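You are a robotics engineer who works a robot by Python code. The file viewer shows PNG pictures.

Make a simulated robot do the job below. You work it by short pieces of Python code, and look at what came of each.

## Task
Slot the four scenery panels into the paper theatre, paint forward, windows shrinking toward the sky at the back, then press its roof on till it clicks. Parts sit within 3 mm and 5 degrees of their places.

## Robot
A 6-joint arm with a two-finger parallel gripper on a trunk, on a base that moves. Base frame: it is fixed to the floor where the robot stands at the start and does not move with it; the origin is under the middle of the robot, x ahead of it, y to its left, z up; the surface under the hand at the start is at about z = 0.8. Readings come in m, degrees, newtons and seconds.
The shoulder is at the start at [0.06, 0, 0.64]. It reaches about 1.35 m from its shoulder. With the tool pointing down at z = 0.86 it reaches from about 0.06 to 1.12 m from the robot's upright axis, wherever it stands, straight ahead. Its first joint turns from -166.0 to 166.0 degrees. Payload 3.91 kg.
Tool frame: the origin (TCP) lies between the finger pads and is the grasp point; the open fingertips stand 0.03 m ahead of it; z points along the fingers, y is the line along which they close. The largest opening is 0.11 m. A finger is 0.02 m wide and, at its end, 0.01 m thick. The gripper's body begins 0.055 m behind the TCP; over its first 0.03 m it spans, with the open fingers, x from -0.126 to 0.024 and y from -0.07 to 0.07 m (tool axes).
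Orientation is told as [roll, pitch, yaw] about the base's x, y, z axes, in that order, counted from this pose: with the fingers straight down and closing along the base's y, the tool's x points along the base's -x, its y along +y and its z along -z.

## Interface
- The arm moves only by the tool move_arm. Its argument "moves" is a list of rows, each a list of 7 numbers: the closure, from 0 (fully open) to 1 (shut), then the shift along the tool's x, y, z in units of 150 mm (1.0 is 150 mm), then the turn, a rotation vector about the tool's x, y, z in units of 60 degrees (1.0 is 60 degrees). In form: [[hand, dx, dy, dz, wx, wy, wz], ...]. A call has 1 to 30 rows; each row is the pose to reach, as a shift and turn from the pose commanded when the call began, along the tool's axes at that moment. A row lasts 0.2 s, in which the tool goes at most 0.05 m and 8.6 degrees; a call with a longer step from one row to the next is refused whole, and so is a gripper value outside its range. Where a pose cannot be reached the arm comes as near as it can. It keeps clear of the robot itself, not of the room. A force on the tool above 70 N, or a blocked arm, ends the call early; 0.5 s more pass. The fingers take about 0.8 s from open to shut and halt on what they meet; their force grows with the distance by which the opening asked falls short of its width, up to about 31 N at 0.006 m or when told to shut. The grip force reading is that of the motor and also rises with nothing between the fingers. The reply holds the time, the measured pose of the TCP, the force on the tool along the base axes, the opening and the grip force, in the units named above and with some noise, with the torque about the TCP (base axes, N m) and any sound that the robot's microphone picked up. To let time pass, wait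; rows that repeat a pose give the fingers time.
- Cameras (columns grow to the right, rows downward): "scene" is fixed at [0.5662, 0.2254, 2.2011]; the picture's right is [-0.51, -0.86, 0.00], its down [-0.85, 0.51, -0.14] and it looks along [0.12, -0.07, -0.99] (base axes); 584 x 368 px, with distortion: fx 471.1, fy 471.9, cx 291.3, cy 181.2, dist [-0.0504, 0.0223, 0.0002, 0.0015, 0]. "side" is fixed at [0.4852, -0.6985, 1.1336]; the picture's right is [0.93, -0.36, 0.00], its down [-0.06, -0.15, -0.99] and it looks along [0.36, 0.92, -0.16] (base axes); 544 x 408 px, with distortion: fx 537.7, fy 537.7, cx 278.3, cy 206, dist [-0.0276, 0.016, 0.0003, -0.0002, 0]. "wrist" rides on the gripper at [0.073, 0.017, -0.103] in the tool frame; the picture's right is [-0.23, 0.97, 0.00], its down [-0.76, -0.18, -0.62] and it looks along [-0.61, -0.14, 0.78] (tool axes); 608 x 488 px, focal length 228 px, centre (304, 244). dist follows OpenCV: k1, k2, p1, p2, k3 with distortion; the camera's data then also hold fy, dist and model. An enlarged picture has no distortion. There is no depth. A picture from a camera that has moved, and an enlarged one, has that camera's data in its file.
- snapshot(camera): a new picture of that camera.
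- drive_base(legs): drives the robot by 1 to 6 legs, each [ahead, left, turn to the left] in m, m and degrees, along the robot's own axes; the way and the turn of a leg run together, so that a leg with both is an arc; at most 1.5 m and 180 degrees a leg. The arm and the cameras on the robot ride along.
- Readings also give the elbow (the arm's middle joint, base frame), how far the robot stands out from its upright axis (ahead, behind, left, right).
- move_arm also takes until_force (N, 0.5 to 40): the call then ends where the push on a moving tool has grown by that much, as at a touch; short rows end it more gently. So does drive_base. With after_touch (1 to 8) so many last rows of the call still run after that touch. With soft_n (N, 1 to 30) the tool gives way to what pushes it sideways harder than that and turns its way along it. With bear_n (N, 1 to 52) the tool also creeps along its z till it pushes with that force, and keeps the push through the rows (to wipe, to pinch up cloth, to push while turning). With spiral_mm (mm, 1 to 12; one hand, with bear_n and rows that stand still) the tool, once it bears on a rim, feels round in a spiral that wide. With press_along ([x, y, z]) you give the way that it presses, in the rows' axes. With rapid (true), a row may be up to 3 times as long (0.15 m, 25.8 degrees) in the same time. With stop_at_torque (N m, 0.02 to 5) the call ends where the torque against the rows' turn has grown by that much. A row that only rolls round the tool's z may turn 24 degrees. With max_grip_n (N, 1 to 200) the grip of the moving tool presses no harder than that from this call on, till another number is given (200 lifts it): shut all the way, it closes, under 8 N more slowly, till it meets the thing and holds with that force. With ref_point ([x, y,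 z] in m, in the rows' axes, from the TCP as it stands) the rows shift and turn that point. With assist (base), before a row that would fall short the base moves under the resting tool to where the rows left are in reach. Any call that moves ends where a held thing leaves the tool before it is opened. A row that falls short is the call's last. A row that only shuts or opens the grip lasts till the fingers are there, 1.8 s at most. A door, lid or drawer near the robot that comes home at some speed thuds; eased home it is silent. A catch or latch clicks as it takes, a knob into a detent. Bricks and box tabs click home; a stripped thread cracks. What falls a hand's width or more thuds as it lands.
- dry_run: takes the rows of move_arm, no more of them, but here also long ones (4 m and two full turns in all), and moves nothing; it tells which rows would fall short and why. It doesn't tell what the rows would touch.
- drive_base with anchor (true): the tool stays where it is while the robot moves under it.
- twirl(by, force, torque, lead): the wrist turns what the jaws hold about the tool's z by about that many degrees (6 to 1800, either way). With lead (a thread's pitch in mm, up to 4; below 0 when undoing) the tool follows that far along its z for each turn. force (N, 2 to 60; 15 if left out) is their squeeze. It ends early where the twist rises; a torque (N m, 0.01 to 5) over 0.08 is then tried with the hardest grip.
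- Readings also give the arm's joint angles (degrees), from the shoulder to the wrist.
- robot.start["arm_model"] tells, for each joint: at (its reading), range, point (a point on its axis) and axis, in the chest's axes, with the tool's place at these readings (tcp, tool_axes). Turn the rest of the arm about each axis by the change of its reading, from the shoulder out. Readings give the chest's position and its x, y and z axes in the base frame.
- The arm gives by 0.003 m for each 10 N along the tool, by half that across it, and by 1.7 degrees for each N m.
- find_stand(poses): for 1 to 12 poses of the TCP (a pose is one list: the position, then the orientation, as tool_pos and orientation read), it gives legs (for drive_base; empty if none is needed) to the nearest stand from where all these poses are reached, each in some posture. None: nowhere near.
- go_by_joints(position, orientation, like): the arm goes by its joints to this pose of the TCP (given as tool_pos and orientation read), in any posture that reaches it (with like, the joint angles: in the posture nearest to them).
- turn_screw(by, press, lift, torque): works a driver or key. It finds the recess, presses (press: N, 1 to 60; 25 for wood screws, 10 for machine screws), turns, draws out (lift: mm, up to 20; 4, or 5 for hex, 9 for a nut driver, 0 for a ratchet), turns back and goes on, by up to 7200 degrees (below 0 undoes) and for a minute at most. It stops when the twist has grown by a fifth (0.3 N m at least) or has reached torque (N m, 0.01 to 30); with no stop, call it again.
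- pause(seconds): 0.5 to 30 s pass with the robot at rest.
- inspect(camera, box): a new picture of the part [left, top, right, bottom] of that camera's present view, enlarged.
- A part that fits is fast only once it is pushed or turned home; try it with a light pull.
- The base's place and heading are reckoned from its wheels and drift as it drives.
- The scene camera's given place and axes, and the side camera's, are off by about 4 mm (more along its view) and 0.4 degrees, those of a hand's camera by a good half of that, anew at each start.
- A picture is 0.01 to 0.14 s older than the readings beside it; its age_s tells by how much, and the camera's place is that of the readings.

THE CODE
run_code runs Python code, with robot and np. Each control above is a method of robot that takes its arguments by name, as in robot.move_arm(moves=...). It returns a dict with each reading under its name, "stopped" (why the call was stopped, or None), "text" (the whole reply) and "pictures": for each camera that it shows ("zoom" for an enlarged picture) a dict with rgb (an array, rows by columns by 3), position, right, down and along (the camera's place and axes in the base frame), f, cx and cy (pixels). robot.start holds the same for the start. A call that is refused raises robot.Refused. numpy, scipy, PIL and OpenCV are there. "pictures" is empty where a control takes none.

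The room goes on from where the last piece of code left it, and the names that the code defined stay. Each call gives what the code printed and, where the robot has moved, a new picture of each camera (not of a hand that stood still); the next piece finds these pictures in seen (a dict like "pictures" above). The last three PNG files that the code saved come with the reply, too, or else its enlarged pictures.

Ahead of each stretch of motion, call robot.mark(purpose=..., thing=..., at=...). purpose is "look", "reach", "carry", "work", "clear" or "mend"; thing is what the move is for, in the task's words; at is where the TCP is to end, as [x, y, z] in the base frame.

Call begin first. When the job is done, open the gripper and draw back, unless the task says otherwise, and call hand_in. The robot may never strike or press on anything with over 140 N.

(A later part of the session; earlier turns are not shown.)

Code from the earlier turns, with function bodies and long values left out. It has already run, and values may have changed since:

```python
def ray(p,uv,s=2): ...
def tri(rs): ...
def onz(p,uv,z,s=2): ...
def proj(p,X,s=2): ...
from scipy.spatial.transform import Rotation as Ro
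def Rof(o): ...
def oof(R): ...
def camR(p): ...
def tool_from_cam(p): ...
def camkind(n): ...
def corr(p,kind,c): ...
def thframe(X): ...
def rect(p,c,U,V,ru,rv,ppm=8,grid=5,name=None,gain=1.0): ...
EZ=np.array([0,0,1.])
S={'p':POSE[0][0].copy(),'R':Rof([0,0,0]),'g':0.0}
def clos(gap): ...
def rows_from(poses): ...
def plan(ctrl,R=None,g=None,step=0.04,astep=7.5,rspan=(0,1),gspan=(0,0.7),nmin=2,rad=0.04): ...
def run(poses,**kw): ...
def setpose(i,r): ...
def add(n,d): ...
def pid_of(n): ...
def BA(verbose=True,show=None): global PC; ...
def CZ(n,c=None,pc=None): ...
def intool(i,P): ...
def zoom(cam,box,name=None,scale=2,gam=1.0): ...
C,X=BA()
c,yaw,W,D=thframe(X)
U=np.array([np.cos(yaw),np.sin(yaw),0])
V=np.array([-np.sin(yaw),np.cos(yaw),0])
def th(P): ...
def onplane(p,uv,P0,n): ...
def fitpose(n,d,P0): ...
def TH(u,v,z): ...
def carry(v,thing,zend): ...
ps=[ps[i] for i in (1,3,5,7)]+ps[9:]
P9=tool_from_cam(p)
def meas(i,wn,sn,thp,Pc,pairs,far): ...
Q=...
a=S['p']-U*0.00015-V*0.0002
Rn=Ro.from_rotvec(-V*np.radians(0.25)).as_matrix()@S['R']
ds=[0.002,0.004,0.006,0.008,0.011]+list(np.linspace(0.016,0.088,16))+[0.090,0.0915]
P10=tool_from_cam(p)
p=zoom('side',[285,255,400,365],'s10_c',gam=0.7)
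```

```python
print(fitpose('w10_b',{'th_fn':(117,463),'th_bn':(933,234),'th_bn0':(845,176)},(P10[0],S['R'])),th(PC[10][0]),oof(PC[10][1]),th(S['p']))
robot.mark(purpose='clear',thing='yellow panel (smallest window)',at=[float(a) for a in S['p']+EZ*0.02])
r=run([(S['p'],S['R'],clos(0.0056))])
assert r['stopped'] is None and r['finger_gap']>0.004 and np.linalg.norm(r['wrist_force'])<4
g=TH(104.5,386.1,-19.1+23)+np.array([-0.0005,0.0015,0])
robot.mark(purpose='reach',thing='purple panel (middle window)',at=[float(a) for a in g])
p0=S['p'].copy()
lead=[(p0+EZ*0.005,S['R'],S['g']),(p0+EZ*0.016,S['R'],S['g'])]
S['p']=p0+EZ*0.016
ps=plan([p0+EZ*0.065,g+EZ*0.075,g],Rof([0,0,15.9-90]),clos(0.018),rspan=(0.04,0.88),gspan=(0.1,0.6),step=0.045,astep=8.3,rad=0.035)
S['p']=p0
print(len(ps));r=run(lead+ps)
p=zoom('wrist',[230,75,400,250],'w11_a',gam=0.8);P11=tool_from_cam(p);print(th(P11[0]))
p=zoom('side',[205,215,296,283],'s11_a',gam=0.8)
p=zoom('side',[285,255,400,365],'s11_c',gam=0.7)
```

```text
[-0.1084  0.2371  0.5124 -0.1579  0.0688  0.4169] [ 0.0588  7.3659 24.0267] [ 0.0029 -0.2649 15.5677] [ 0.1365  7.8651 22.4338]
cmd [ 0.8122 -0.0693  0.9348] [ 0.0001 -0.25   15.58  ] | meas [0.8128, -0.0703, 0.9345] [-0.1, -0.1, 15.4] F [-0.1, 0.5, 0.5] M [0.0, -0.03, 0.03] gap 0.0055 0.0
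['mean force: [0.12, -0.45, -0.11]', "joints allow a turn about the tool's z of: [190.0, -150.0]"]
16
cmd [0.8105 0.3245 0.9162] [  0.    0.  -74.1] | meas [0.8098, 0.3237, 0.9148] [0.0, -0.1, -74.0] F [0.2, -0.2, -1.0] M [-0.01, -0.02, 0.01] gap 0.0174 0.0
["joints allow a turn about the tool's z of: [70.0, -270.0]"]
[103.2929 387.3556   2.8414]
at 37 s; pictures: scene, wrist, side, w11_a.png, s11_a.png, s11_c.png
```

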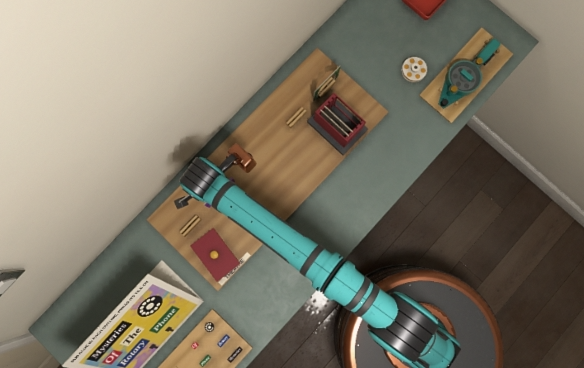

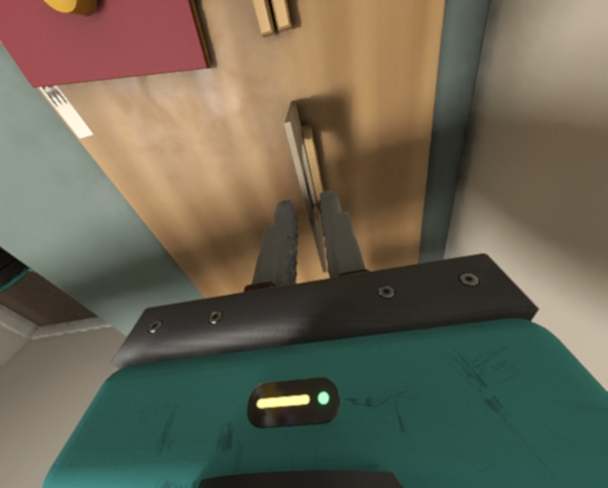

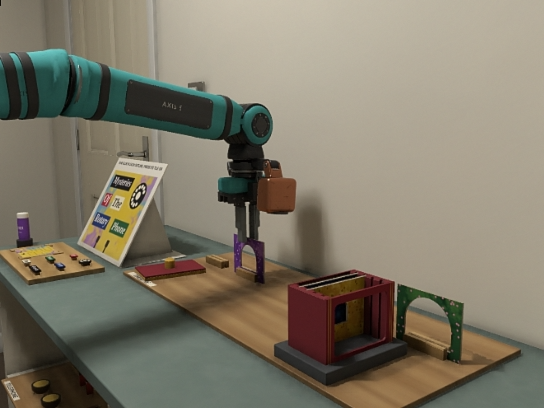

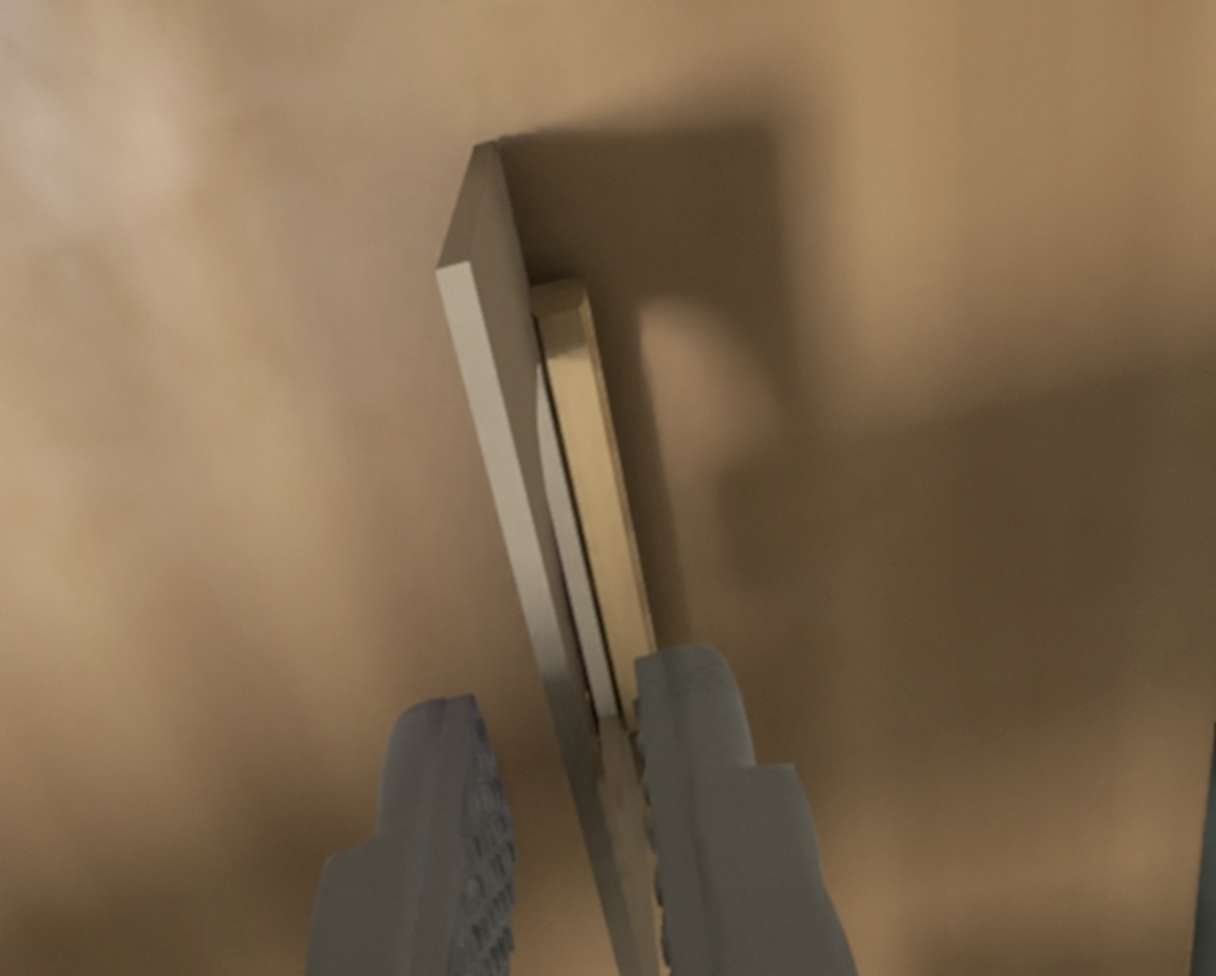

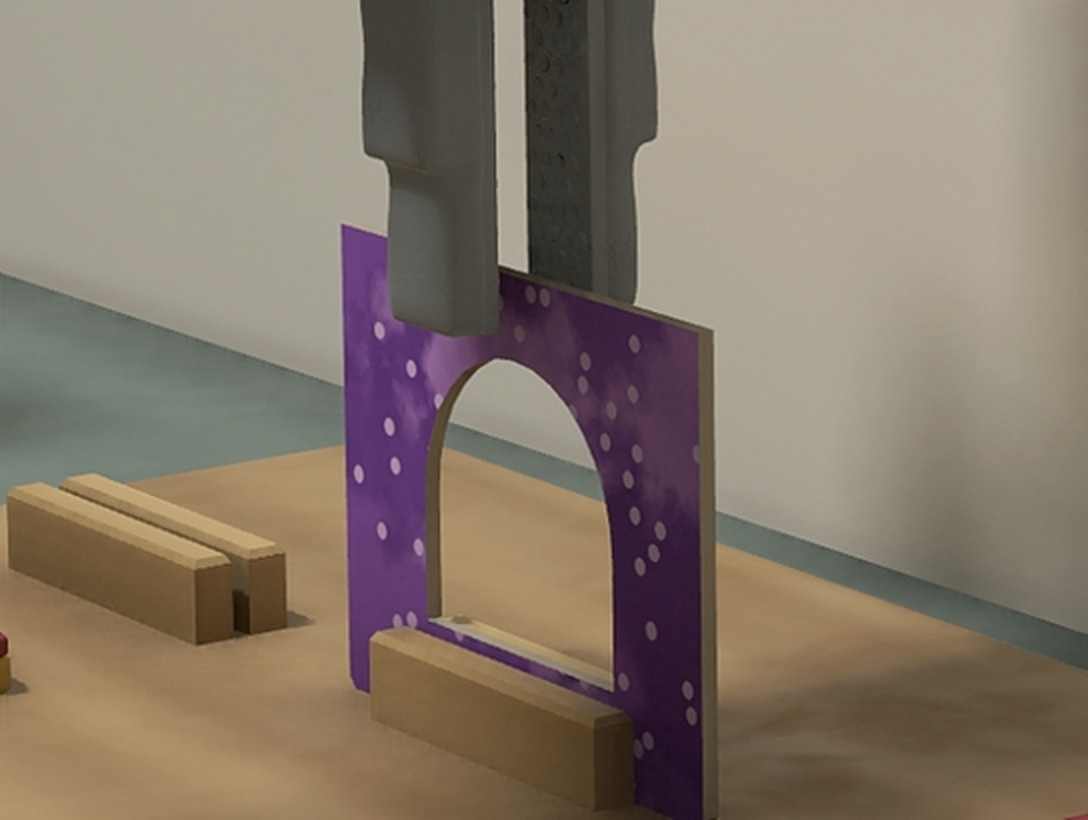

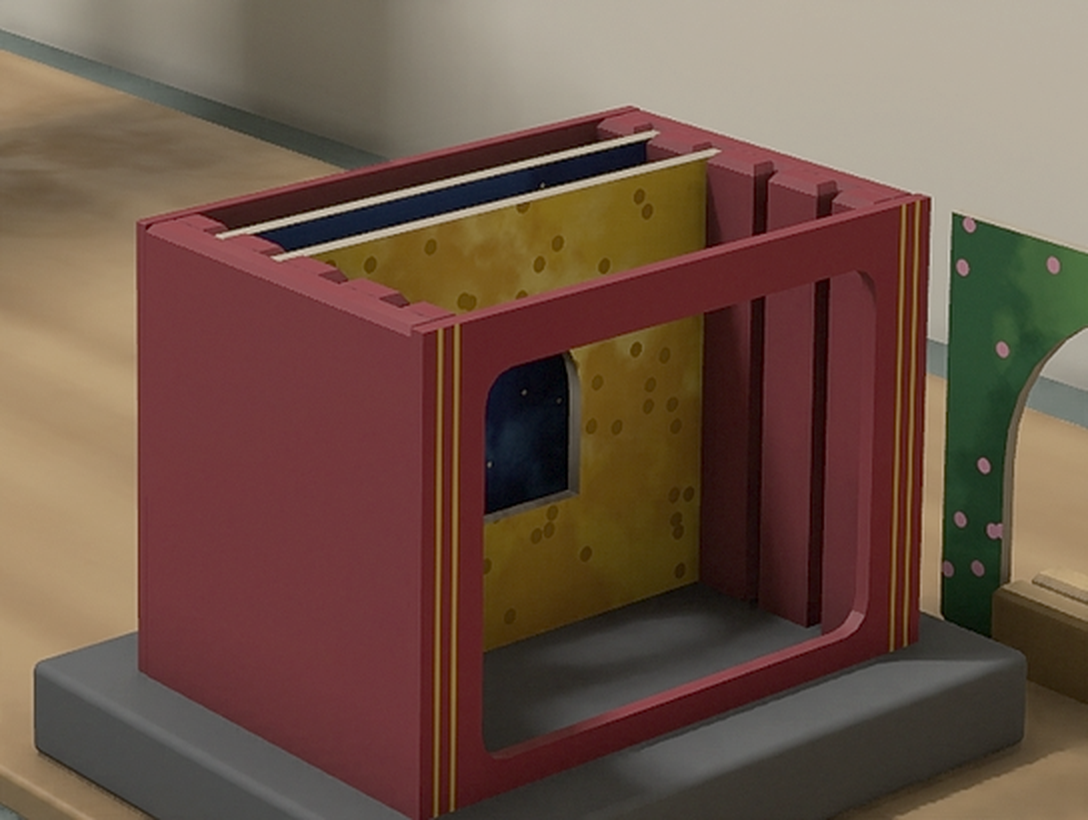

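```python
a=S['p']+S['R']@np.array([-0.0005,0.0008,0])
r=run([(a,S['R'],clos(0.012)),(a,S['R'],1.0)])
assert 0.001<r['finger_gap']<0.004
robot.mark(purpose='carry',thing='purple panel (middle window)',at=[float(x) for x in TH(0,-8,22)])
t=TH(0,-8,109+5)
a=S['p'].copy();a[2]=c[2]+0.140;b=t.copy();b[2]=a[2]
a2=S['p']+EZ*0.075;m=(a+b)/2+V*0.03
ps=plan([a2,m,b,t],Rof([0,0,15.58]),rspan=(0.12,0.92),step=0.045,astep=8.4,rad=0.035)
print([tuple(th(q[0]).round(0)) for q in ps])
r=run(ps)
p=zoom('wrist',[243,62,348,142],'w12_b',gam=0.65);P12=tool_from_cam(p);print(th(P12[0]))
p=zoom('side',[298,203,389,298],'s12_c',gam=0.7)
```

```text
cmd [0.8114 0.3243 0.9162] [  0.    0.  -74.1] | meas [0.8115, 0.3233, 0.9168] [-0.1, -0.2, -74.0] F [-0.9, -0.7, 1.1] M [-0.01, 0.05, 0.0] gap 0.0022 30.9
["joints allow a turn about the tool's z of: [70.0, -270.0]"]
[(np.float64(105.0), np.float64(387.0), np.float64(14.0)), (np.float64(105.0), np.float64(387.0), np.float64(35.0)), (np.float64(104.0), np.float64(382.0), np.float64(67.0)), (np.float64(95.0), np.float64(355.0), np.float64(90.0)), (np.float64(85.0), np.float64(322.0), np.float64(103.0)), (np.float64(74.0), np.float64(288.0), np.float64(115.0)), (np.float64(63.0), np.float64(254.0), np.float64(127.0)), (np.float64(53.0), np.float64(219.0), np.float64(137.0)), (np.float64(44.0), np.float64(183.0), np.float64(140.0)), (np.float64(36.0), np.float64(146.0), np.float64(140.0)), (np.float64(27.0), np.float64(110.0), np.float64(140.0)), (np.float64(19.0), np.float64(73.0), np.float64(140.0)), (np.float64(10.0), np.float64(36.0), np.float64(140.0)), (np.float64(3.0), np.float64(4.0), np.float64(138.0)), (np.float64(-0.0), np.float64(-8.0), np.float64(124.0)), (np.float64(-0.0), np.float64(-8.0), np.float64(114.0))]
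cmd [ 0.8163 -0.0847  1.0263] [ 0.    0.   15.58] | meas [0.8153, -0.086, 1.0283] [0.0, 0.0, 15.6] F [0.3, -0.6, -0.1] M [0.0, 0.02, 0.03] gap 0.0022 31.2
["joints allow a turn about the tool's z of: [190.0, -150.0]"]
[ -1.4271  -8.9064 115.2151]
at 42 s; pictures: scene, wrist, side, w12_b.png, s12_c.png
```

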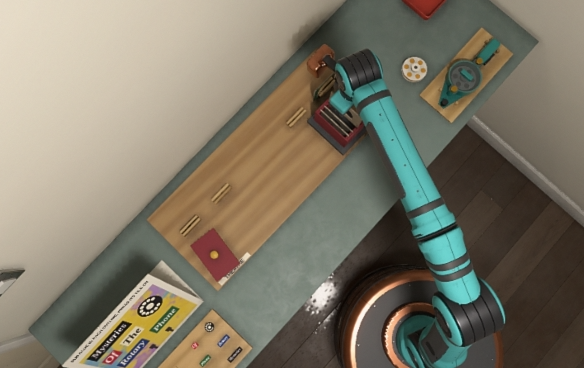

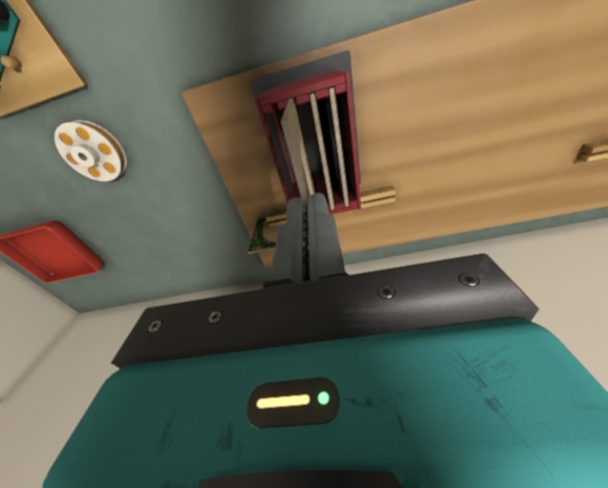

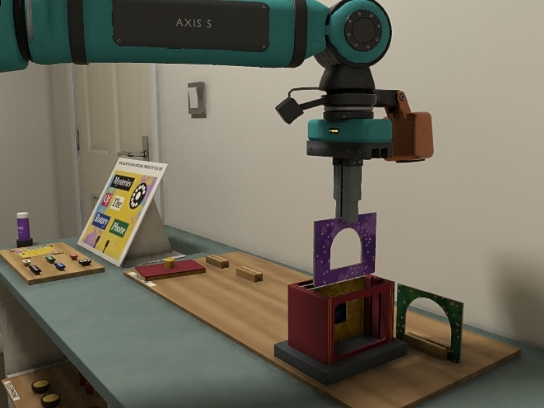

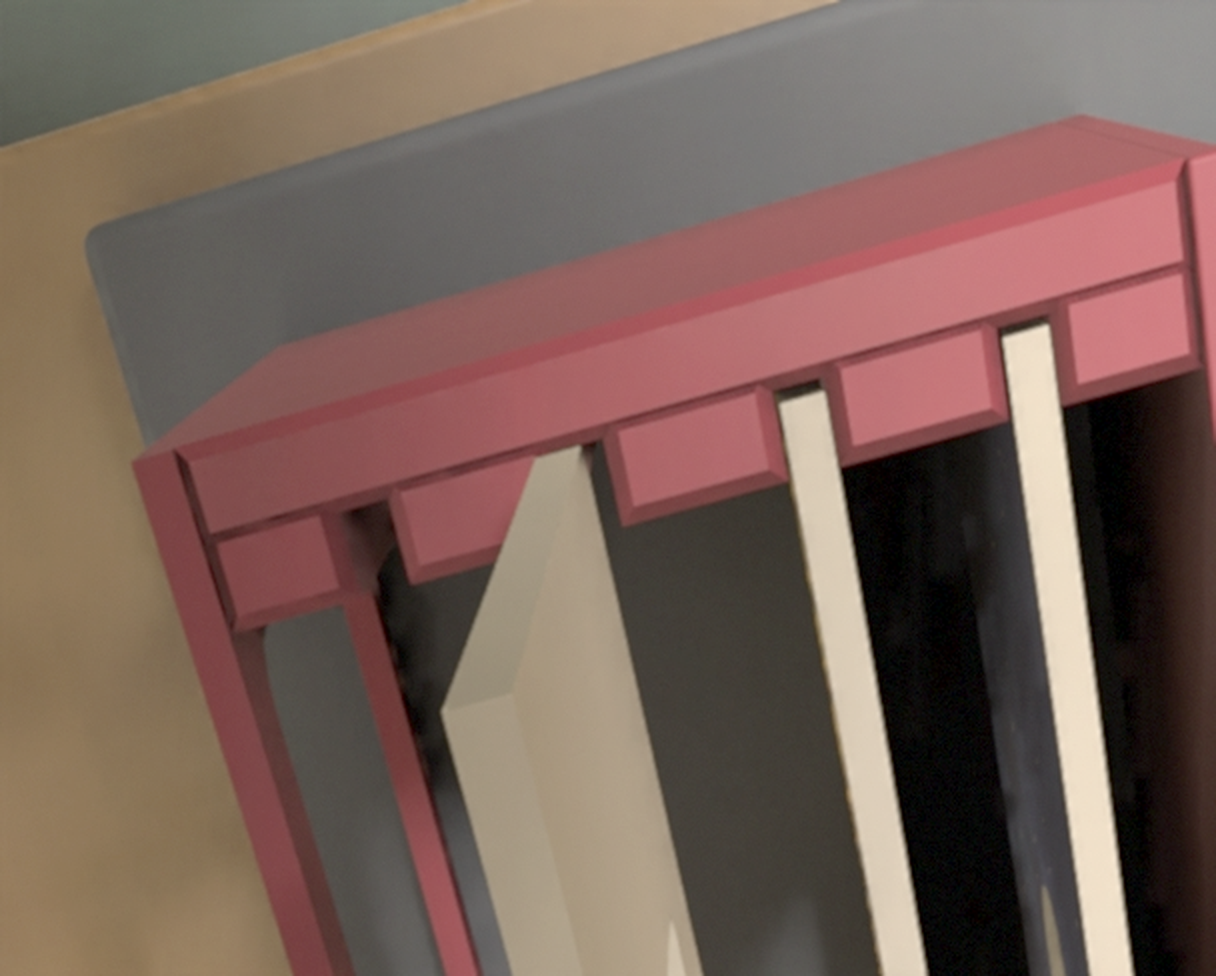

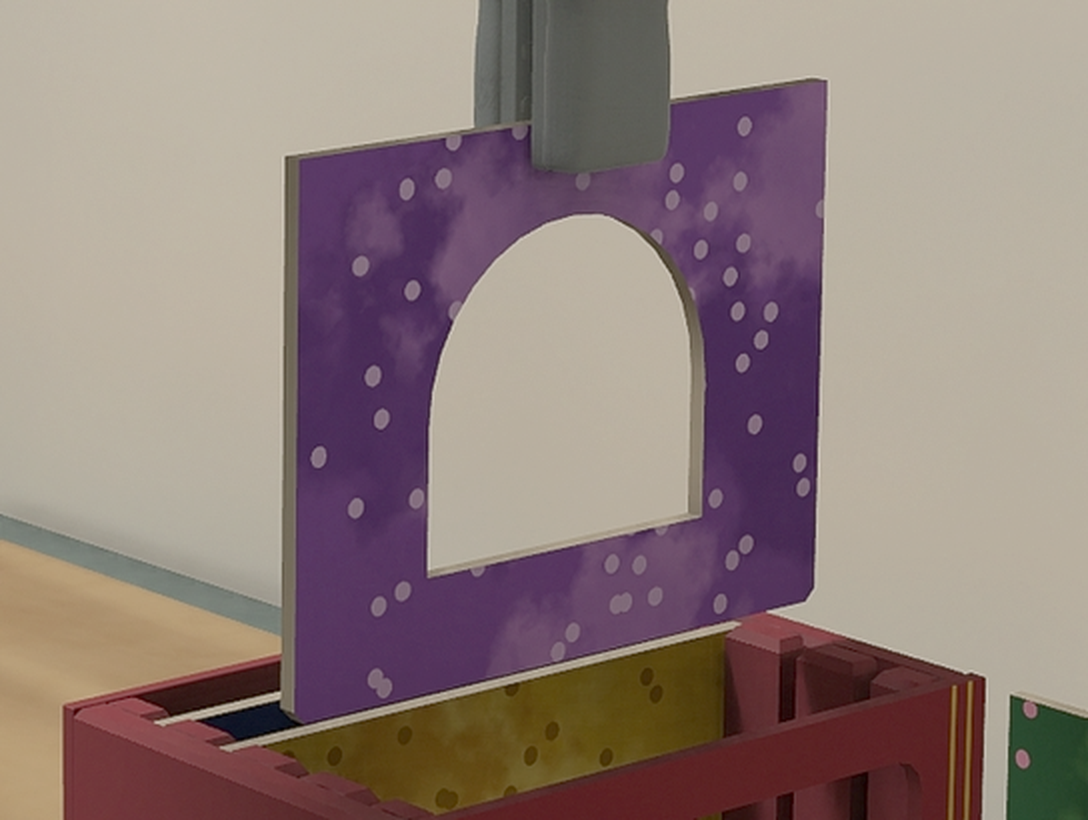

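```python
X['th_bni']=onz(CZ('w9_b'),(1143,175),X['th_bn'][2])
Q=meas(12,'w12_b','s12_c',{'th_fn':(133,462),'th_bni':(1190,160),'th_bn0':(1082,114)},P12,
 [((441,712),(300,157)),((512,694),(285,156)),((536,458),(294,713)),((580,446),(281,708))],[(827,80),(813,588),(806,601)])
for uv in[(441,712),(507,975),(512,694),(577,975)]: print(th(onz(CZ('w12_b'),uv,Q[0][2])))
for uv in[(778,402),(823,391),(879,975),(926,975)]: print('yel',th(onz(CZ('w12_b'),uv,c[2]-0.001)))
```

```text
[ 0.5663  1.4276 -1.2371 -1.3756  1.0552  0.225 ] [ -0.4534  -8.8585 114.9715] [ 0.04   -0.0417 15.6677]
[-55.9483 -10.43    92.7589] 0.1 [55.5127 -1.527  22.1713]
[-55.9442  -7.2526  92.4543] 0.01 [55.5054  1.6502 22.478 ]
[-56.2296 -10.2008   9.735 ] 0.04 [ 55.8541  -1.3554 105.1951]
[-56.1863  -7.1601   9.7266] 0.01 [ 55.8075   1.6852 105.2056]
far [ 53.315  -10.3116  92.2537]
far [ 52.833  -10.2544   9.4961]
far [ 51.2825 -10.2548   7.614 ]
[-56.0258 -10.3687  92.7589]
[-45.1182 -10.5706  92.7589]
[-55.9849  -7.2271  92.7589]
[-44.3851  -7.4883  92.7589]
yel [-54.4904   6.3246  -1.    ]
yel [-54.3953   9.5189  -1.    ]
yel [-15.5302   5.938   -1.    ]
yel [-14.6719   9.5469  -1.    ]
at 42 s; pictures: none, as the robot has not moved
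```

```python
S['p']=PC[12][0].copy()
a=S['p']+U*0.0012+V*0.0008
Rn=Ro.from_rotvec(-V*np.radians(0.22)).as_matrix()@S['R']
ds=[0.001,0.003,0.005,0.007,0.009,0.012]+list(np.linspace(0.017,0.090,16))+[0.0925,0.094]
r=run([(a-EZ*d+V*0.0003*d/0.094,Rn,1.0) for d in ds],until_force=7);S['R']=Rn
p=zoom('wrist',[205,40,405,220],'w13_b',gam=0.65);P13=tool_from_cam(p);print(th(P13[0]))
p=zoom('side',[285,255,400,365],'s13_c',gam=0.7)
```

```text
cmd [ 0.817  -0.0842  0.9333] [ 0.0001 -0.22   15.58  ] | meas [0.8164, -0.0852, 0.9341] [0.0, 0.0, 15.6] F [-0.6, -2.7, 4.3] M [-0.01, -0.06, -0.08] gap 0.0022 30.5
["joints allow a turn about the tool's z of: [190.0, -150.0]"]
[-0.007  -7.1623 22.1857]
at 47 s; pictures: scene, wrist, side, w13_b.png, s13_c.png
```

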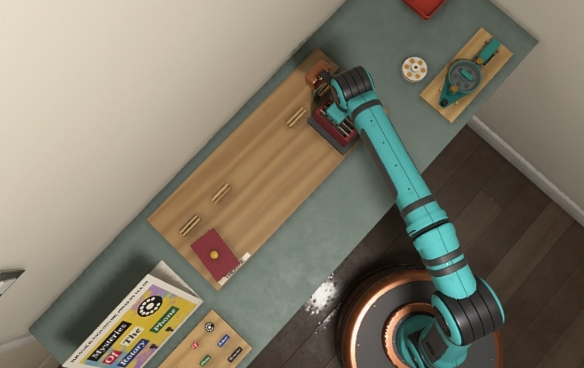

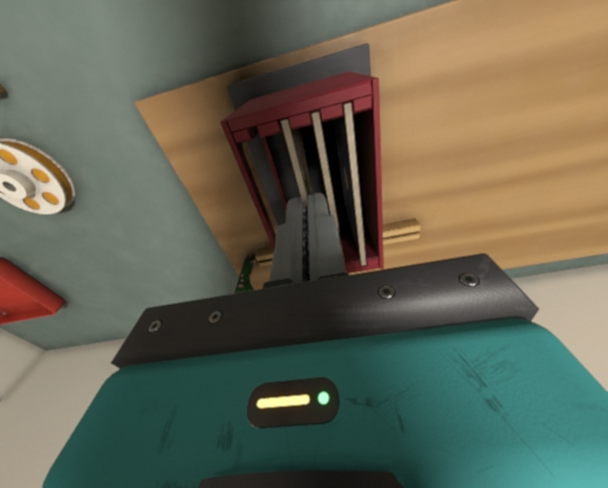

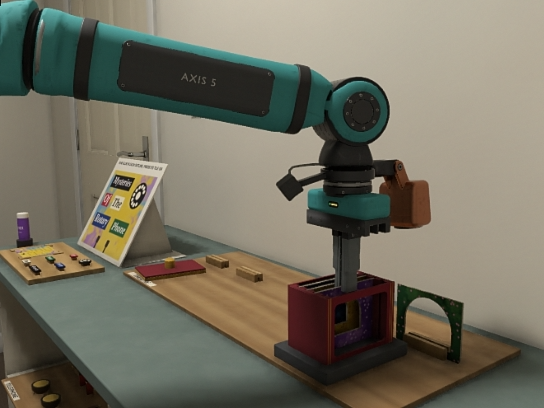

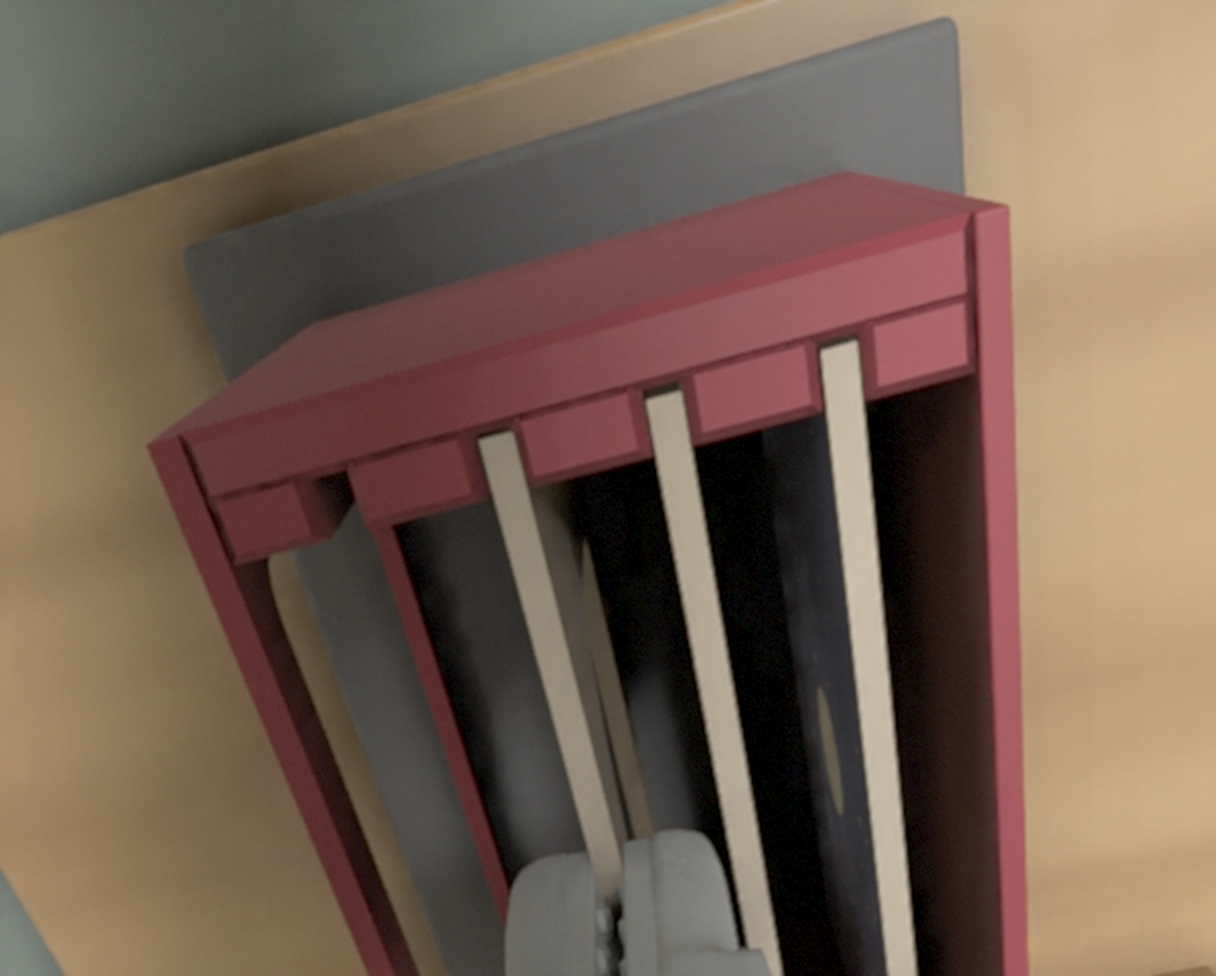

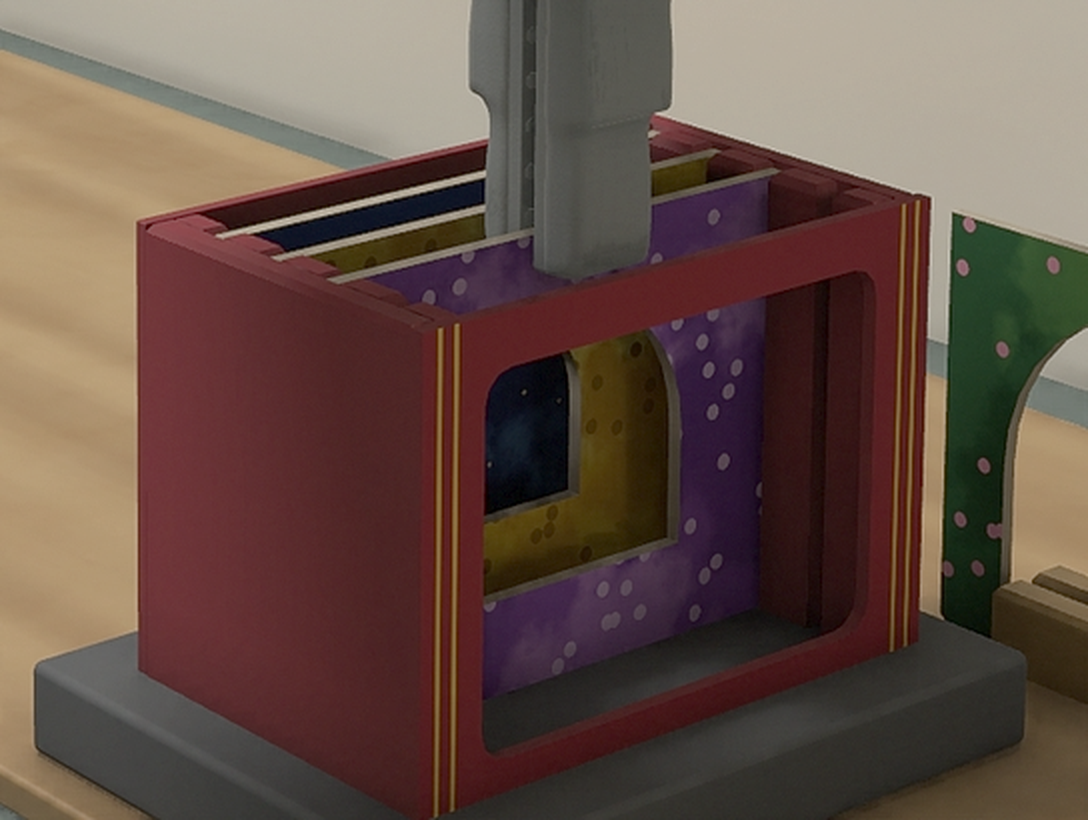

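```python
print(fitpose('w13_b',{'th_fn':(147,446),'th_bn':(1009,205),'th_bn0':(846,171)},(P13[0],S['R'])),th(PC[13][0]),oof(PC[13][1]),th(S['p']))
robot.mark(purpose='clear',thing='purple panel (middle window)',at=[float(a) for a in S['p']+EZ*0.02])
r=run([(S['p'],S['R'],clos(0.0058))])
assert r['stopped'] is None and r['finger_gap']>0.004 and np.linalg.norm(r['wrist_force'])<4
g=TH(106.9,-61.6,-19.1+23.3)
robot.mark(purpose='reach',thing='green panel (largest window)',at=[float(a) for a in g])
p0=S['p'].copy()
lead=[(p0+EZ*0.005,S['R'],S['g']),(p0+EZ*0.016,S['R'],S['g'])]
S['p']=p0+EZ*0.016
ps=plan([p0+EZ*0.045,g+EZ*0.058,g],Rof([0,0,15.75-90]),clos(0.018),rspan=(0.02,0.88),gspan=(0.1,0.6),step=0.03,astep=8.3,rad=0.025)
S['p']=p0
print([th(q[0]).round(0).tolist() for q in ps]);r=run(lead+ps)
p=zoom('wrist',[230,75,400,250],'w14_a',gam=0.8);P14=tool_from_cam(p);print(th(P14[0]))
p=zoom('side',[385,255,476,323],'s14_a',gam=0.8)
```

```text
[ 0.1781  0.764  -0.2441  0.231   0.0016 -1.2387] [ 0.6035 -7.5986 22.2647] [ 0.0057 -0.1745 15.6179] [ 0.7466 -7.7585 20.9715]
cmd [ 0.817  -0.0842  0.9333] [ 0.0001 -0.22   15.58  ] | meas [0.8165, -0.0848, 0.9336] [0.0, 0.0, 15.6] F [0.8, -1.1, -1.3] M [-0.02, 0.0, 0.0] gap 0.0055 0.1
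['mean force: [-0.06, -1.08, 1.18]', "joints allow a turn about the tool's z of: [190.0, -150.0]"]
[[1.0, -8.0, 41.0], [1.0, -8.0, 50.0], [6.0, -10.0, 62.0], [19.0, -17.0, 65.0], [32.0, -24.0, 65.0], [46.0, -31.0, 64.0], [59.0, -37.0, 64.0], [73.0, -44.0, 63.0], [86.0, -51.0, 63.0], [99.0, -57.0, 59.0], [106.0, -61.0, 46.0], [107.0, -62.0, 31.0], [107.0, -62.0, 17.0], [107.0, -62.0, 8.0], [107.0, -62.0, 4.0]]
cmd [ 0.9337 -0.1075  0.9165] [  0.     0.   -74.25] | meas [0.9325, -0.1085, 0.9146] [0.0, 0.3, -74.0] F [-0.1, 0.1, 0.3] M [0.0, 0.0, 0.0] gap 0.0165 0.1
["joints allow a turn about the tool's z of: [100.0, -240.0]"]
[106.487  -62.3643   2.5382]
at 53 s; pictures: scene, wrist, side, w14_a.png, s14_a.png
```

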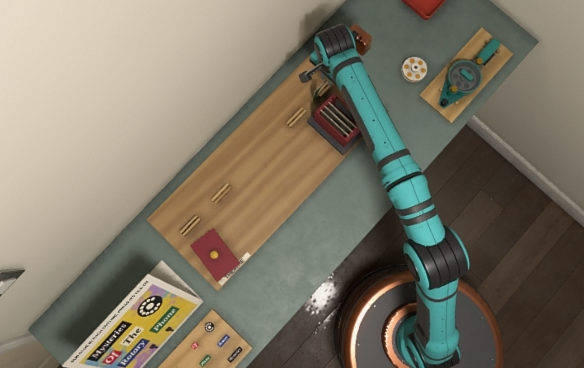

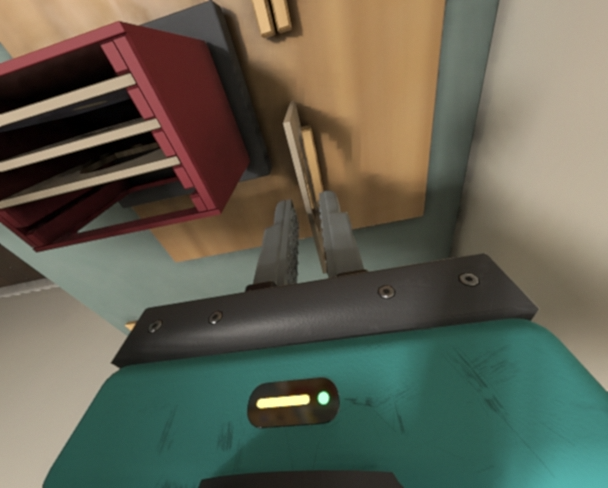

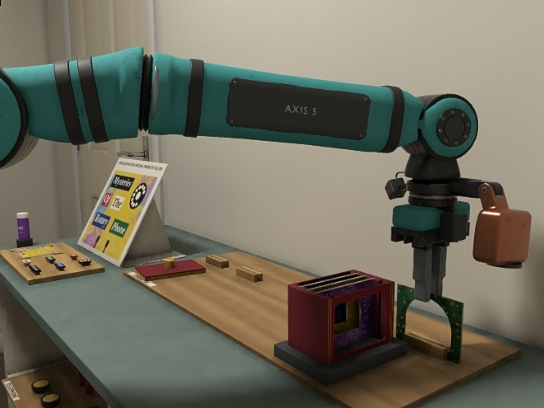

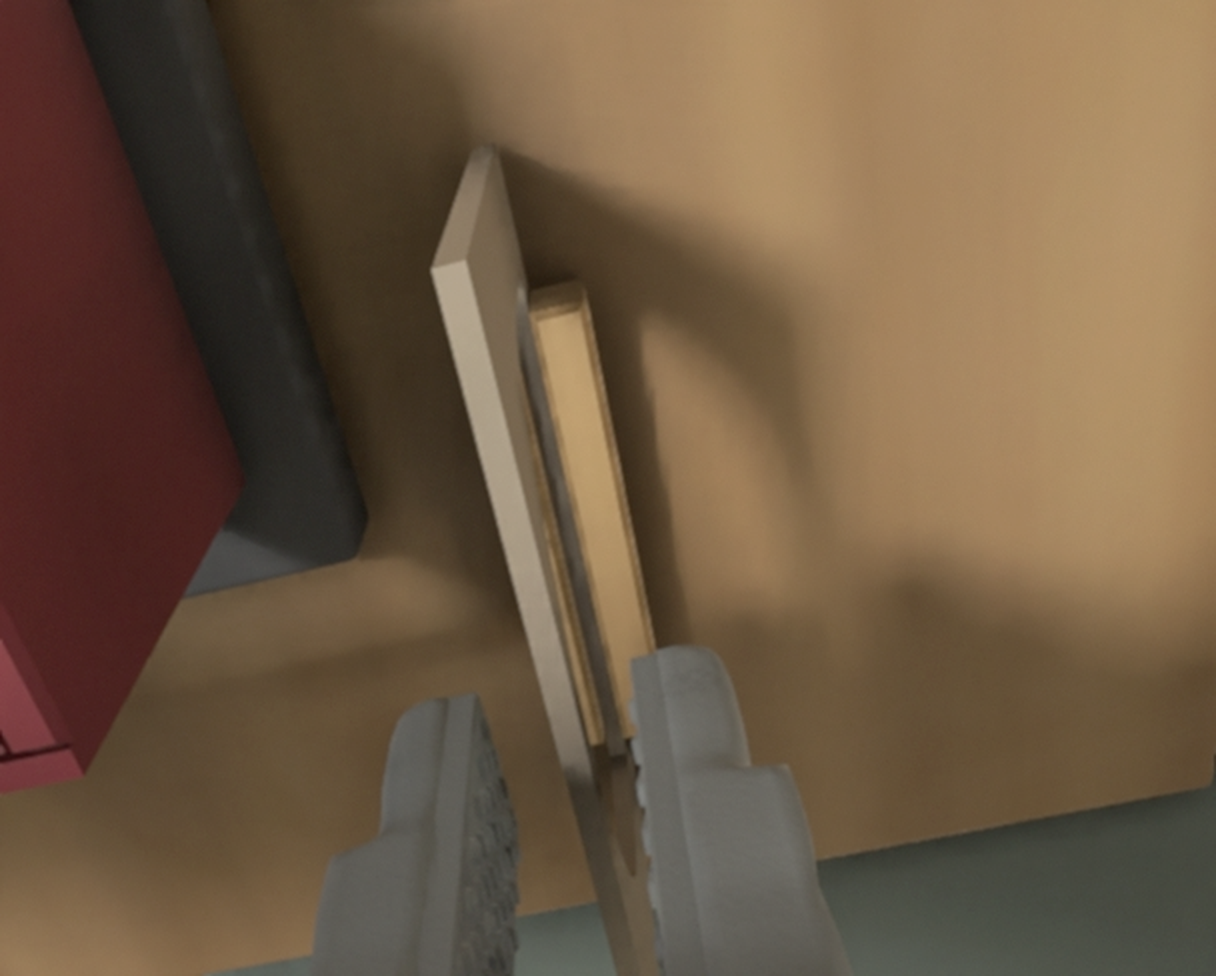

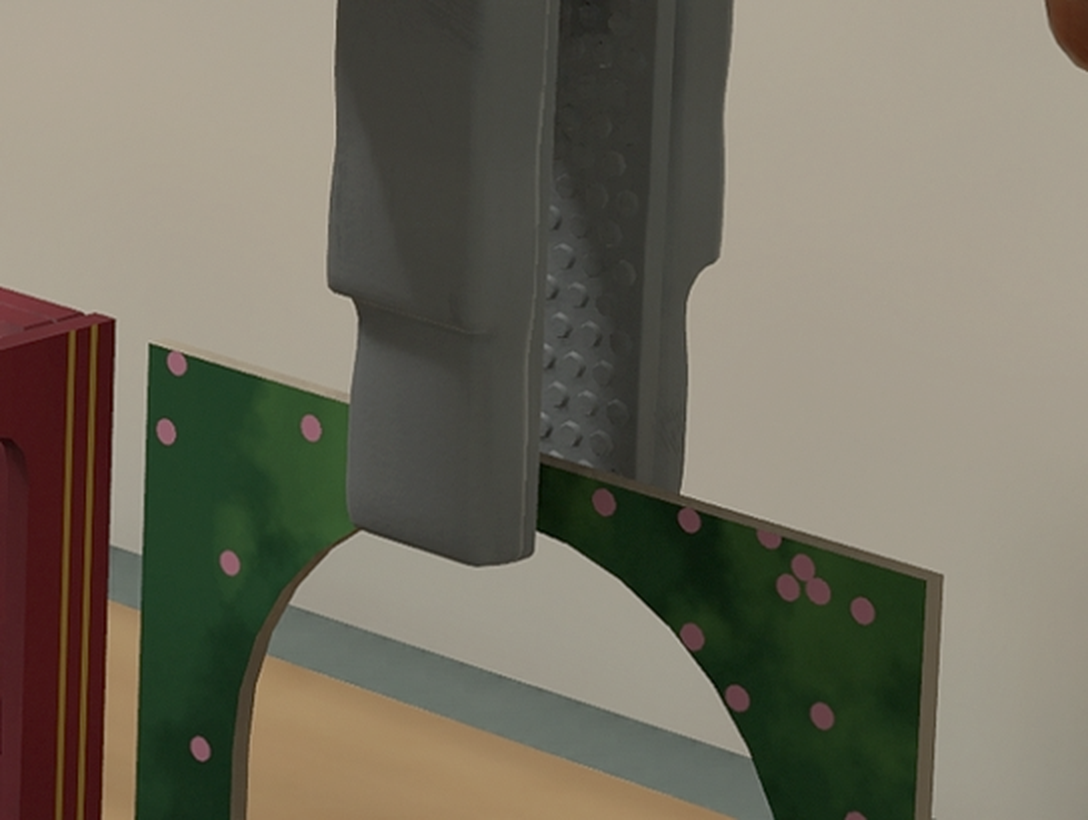

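```python
tip=th(onplane(CZ('s14_a'),(533,557),TH(0,-61.6-9.8,0),V));print('tip',tip)
dz=np.clip((-19.1-6.5)-(tip[2]-0.3),-1,2.5)/1000;print(dz)
a=S['p']+S['R']@np.array([0,0.0004,0])+EZ*dz
r=run([(a,S['R'],clos(0.012)),(a,S['R'],clos(0.008)),(a,S['R'],1.0)])
assert 0.001<r['finger_gap']<0.004
robot.mark(purpose='carry',thing='green panel (largest window)',at=[float(x) for x in TH(0,-24,31)])
t=TH(0,-24,109+7)
p0=S['p'].copy()
lead=[(p0+EZ*d,S['R'],1.0) for d in(0.009,0.028,0.055,0.082,0.105)]
S['p']=p0+EZ*0.105
a=S['p'].copy();a[2]=c[2]+0.142;b=t.copy();b[2]=a[2]
ps=plan([a,b,t],Rof([0,0,15.58]),rspan=(0,0.94),step=0.045,astep=8.4,rad=0.028)
S['p']=p0
print([th(q[0]).round(0).tolist() for q in lead+ps])
r=run(lead+ps)
p=zoom('wrist',[266,54,381,144],'w15_b',gam=0.65);P15=tool_from_cam(p);print(th(P15[0]))
p=zoom('side',[306,205,397,300],'s15_c',gam=0.7)
```

```text
tip [ 96.2983 -71.4    -26.7113]
0.0014112806485815242
cmd [ 0.9341 -0.1074  0.9179] [  0.     0.   -74.25] | meas [0.9327, -0.1087, 0.9173] [0.1, 0.2, -73.9] F [0.8, -0.1, 0.4] M [0.09, -0.03, -0.01] gap 0.0017 31.1
['mean force: [0.32, 0.33, 0.47]', "joints allow a turn about the tool's z of: [100.0, -240.0]"]
[[107.0, -62.0, 15.0], [107.0, -62.0, 34.0], [107.0, -62.0, 61.0], [107.0, -62.0, 88.0], [107.0, -62.0, 111.0], [107.0, -62.0, 114.0], [107.0, -62.0, 123.0], [104.0, -61.0, 135.0], [93.0, -57.0, 141.0], [81.0, -52.0, 142.0], [68.0, -48.0, 142.0], [56.0, -44.0, 142.0], [43.0, -39.0, 142.0], [31.0, -35.0, 142.0], [18.0, -30.0, 142.0], [6.0, -26.0, 139.0], [-0.0, -24.0, 128.0], [-0.0, -24.0, 120.0], [-0.0, -24.0, 116.0]]
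cmd [ 0.8206 -0.1001  1.0283] [ 0.    0.   15.58] | meas [0.8207, -0.0997, 1.0281] [0.1, 0.1, 15.3] F [0.1, 0.0, -0.3] M [0.01, 0.0, -0.02] gap 0.0017 31.3
["joints allow a turn about the tool's z of: [190.0, -150.0]"]
[  0.332  -24.1156 114.9539]
at 58 s; pictures: scene, wrist, side, w15_b.png, s15_c.png
```

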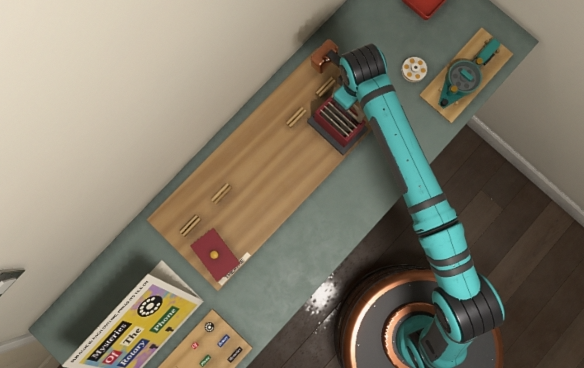

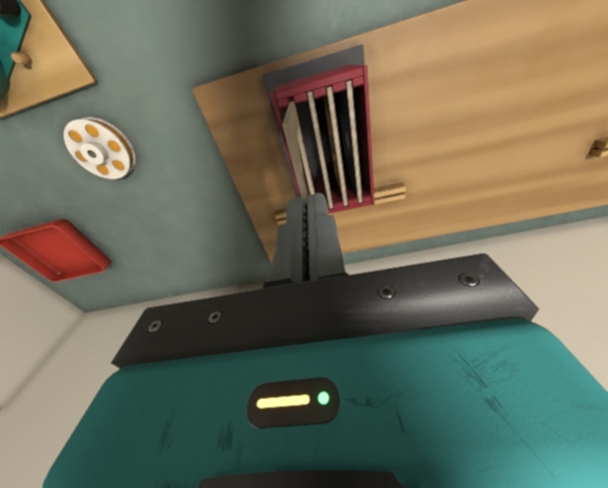

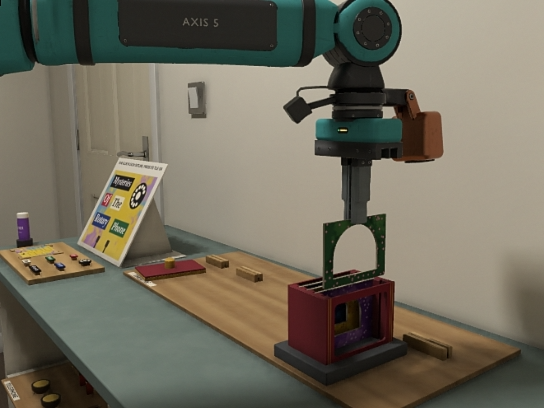

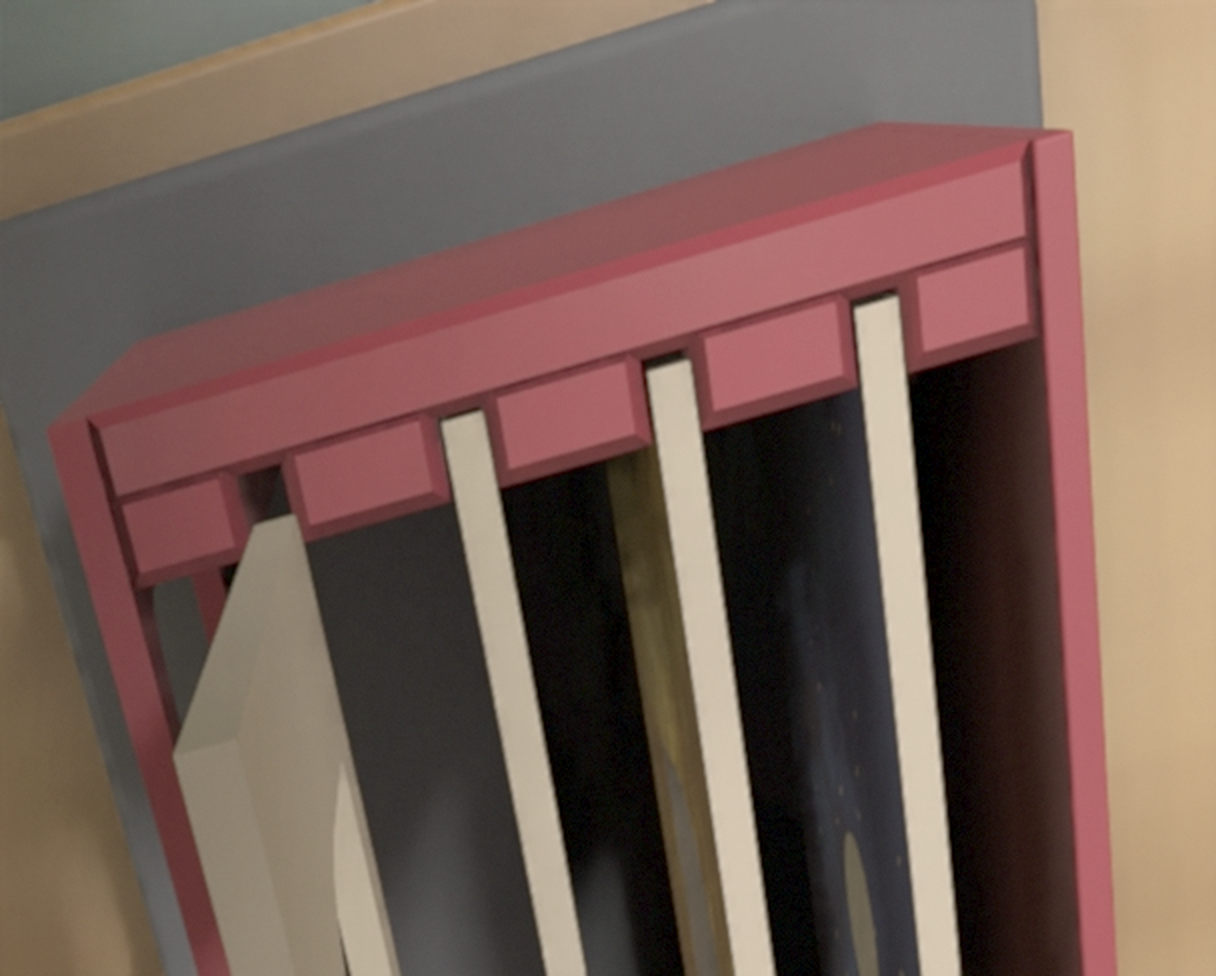

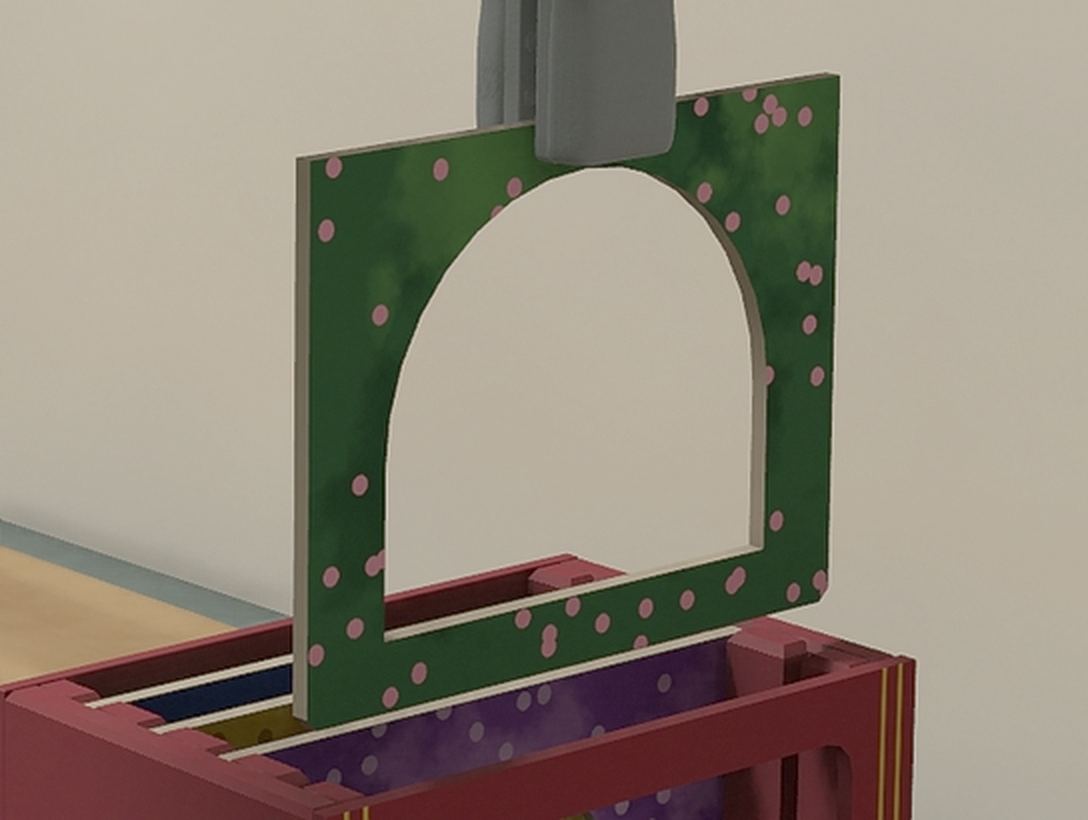

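```python
Q=meas(15,'w15_b','s15_c',{'th_fn':(48,430),'th_bni':(1034,139),'th_bn':(1072,130),'th_bn0':(885,122)},P15,
 [((173,756),(310,159)),((238,739),(296,157)),((253,525),(307,720)),((294,514),(293,715))],[(839,74),(828,588),(820,602)])
for uv in[(173,756),(225,975),(238,739),(289,975)]: print(th(onz(CZ('w15_b'),uv,Q[0][2])))
for uv in[(440,421),(483,410),(542,975),(586,975)]: print('pur',th(onz(CZ('w15_b'),uv,c[2]-0.001)))
print(proj(CZ('s15_c'),X['th_ff']))
```

```text
[-0.2232 -0.6681 -0.3779  1.1752  1.6688 -0.2577 -1.0517 -0.2226] [  0.8342 -22.9185 115.4967] [-0.0097  0.0124 15.5218]
[-53.0194 -24.3177  91.6935] 0.05 [53.8463 -1.4743 23.8151]
[-52.9288 -21.1454  91.4839] 0.09 [53.7603  1.6982 24.0242]
[-52.7827 -24.403    8.8929] 0.02 [ 53.5916  -1.5452 106.6157]
[-52.7302 -21.2537   8.8335] 0.01 [ 53.5436   1.6041 106.6745]
far [ 56.4755 -24.4784  92.0424]
far [ 56.9817 -24.4932   9.0972]
far [ 55.2088 -24.4909   7.1166]
[-53.0568 -24.2874  91.6935]
[-42.9131 -24.6313  91.6935]
[-53.0341 -21.0676  91.6935]
[-42.1604 -21.4984  91.6935]
pur [-54.9734  -9.4358  -1.    ]
pur [-54.8923  -6.0891  -1.    ]
pur [-13.6681  -9.8219  -1.    ]
pur [-12.7754  -6.1056  -1.    ]
[914.6852 658.7336]
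at 58 s; pictures: none, as the robot has not moved
```

```python
S['p']=PC[15][0].copy()
a=S['p']-U*0.00165-V*0.0010
Rn=Ro.from_rotvec(V*np.radians(0.2)).as_matrix()@S['R']
ds=[0.001,0.003,0.005,0.007,0.009,0.012]+list(np.linspace(0.017,0.080,14))+[0.083,0.0845]
r=run([(a-EZ*d,Rn,1.0) for d in ds],until_force=7);S['R']=Rn
p=zoom('wrist',[225,35,425,215],'w16_b',gam=0.65);P16=tool_from_cam(p);print(th(P16[0]))
p=zoom('side',[285,255,400,365],'s16_c',gam=0.7)
```

```text
cmd [ 0.8198 -0.1002  0.9433] [-0.0001  0.2    15.58  ] | meas [0.8195, -0.103, 0.9431] [0.2, 0.1, 15.3] F [-0.4, 2.2, 0.2] M [0.08, 0.03, 0.04] gap 0.0017 31.2
["joints allow a turn about the tool's z of: [190.0, -150.0]"]
[ -0.96   -25.5058  30.3548]
at 63 s; pictures: scene, wrist, side, w16_b.png, s16_c.png
```

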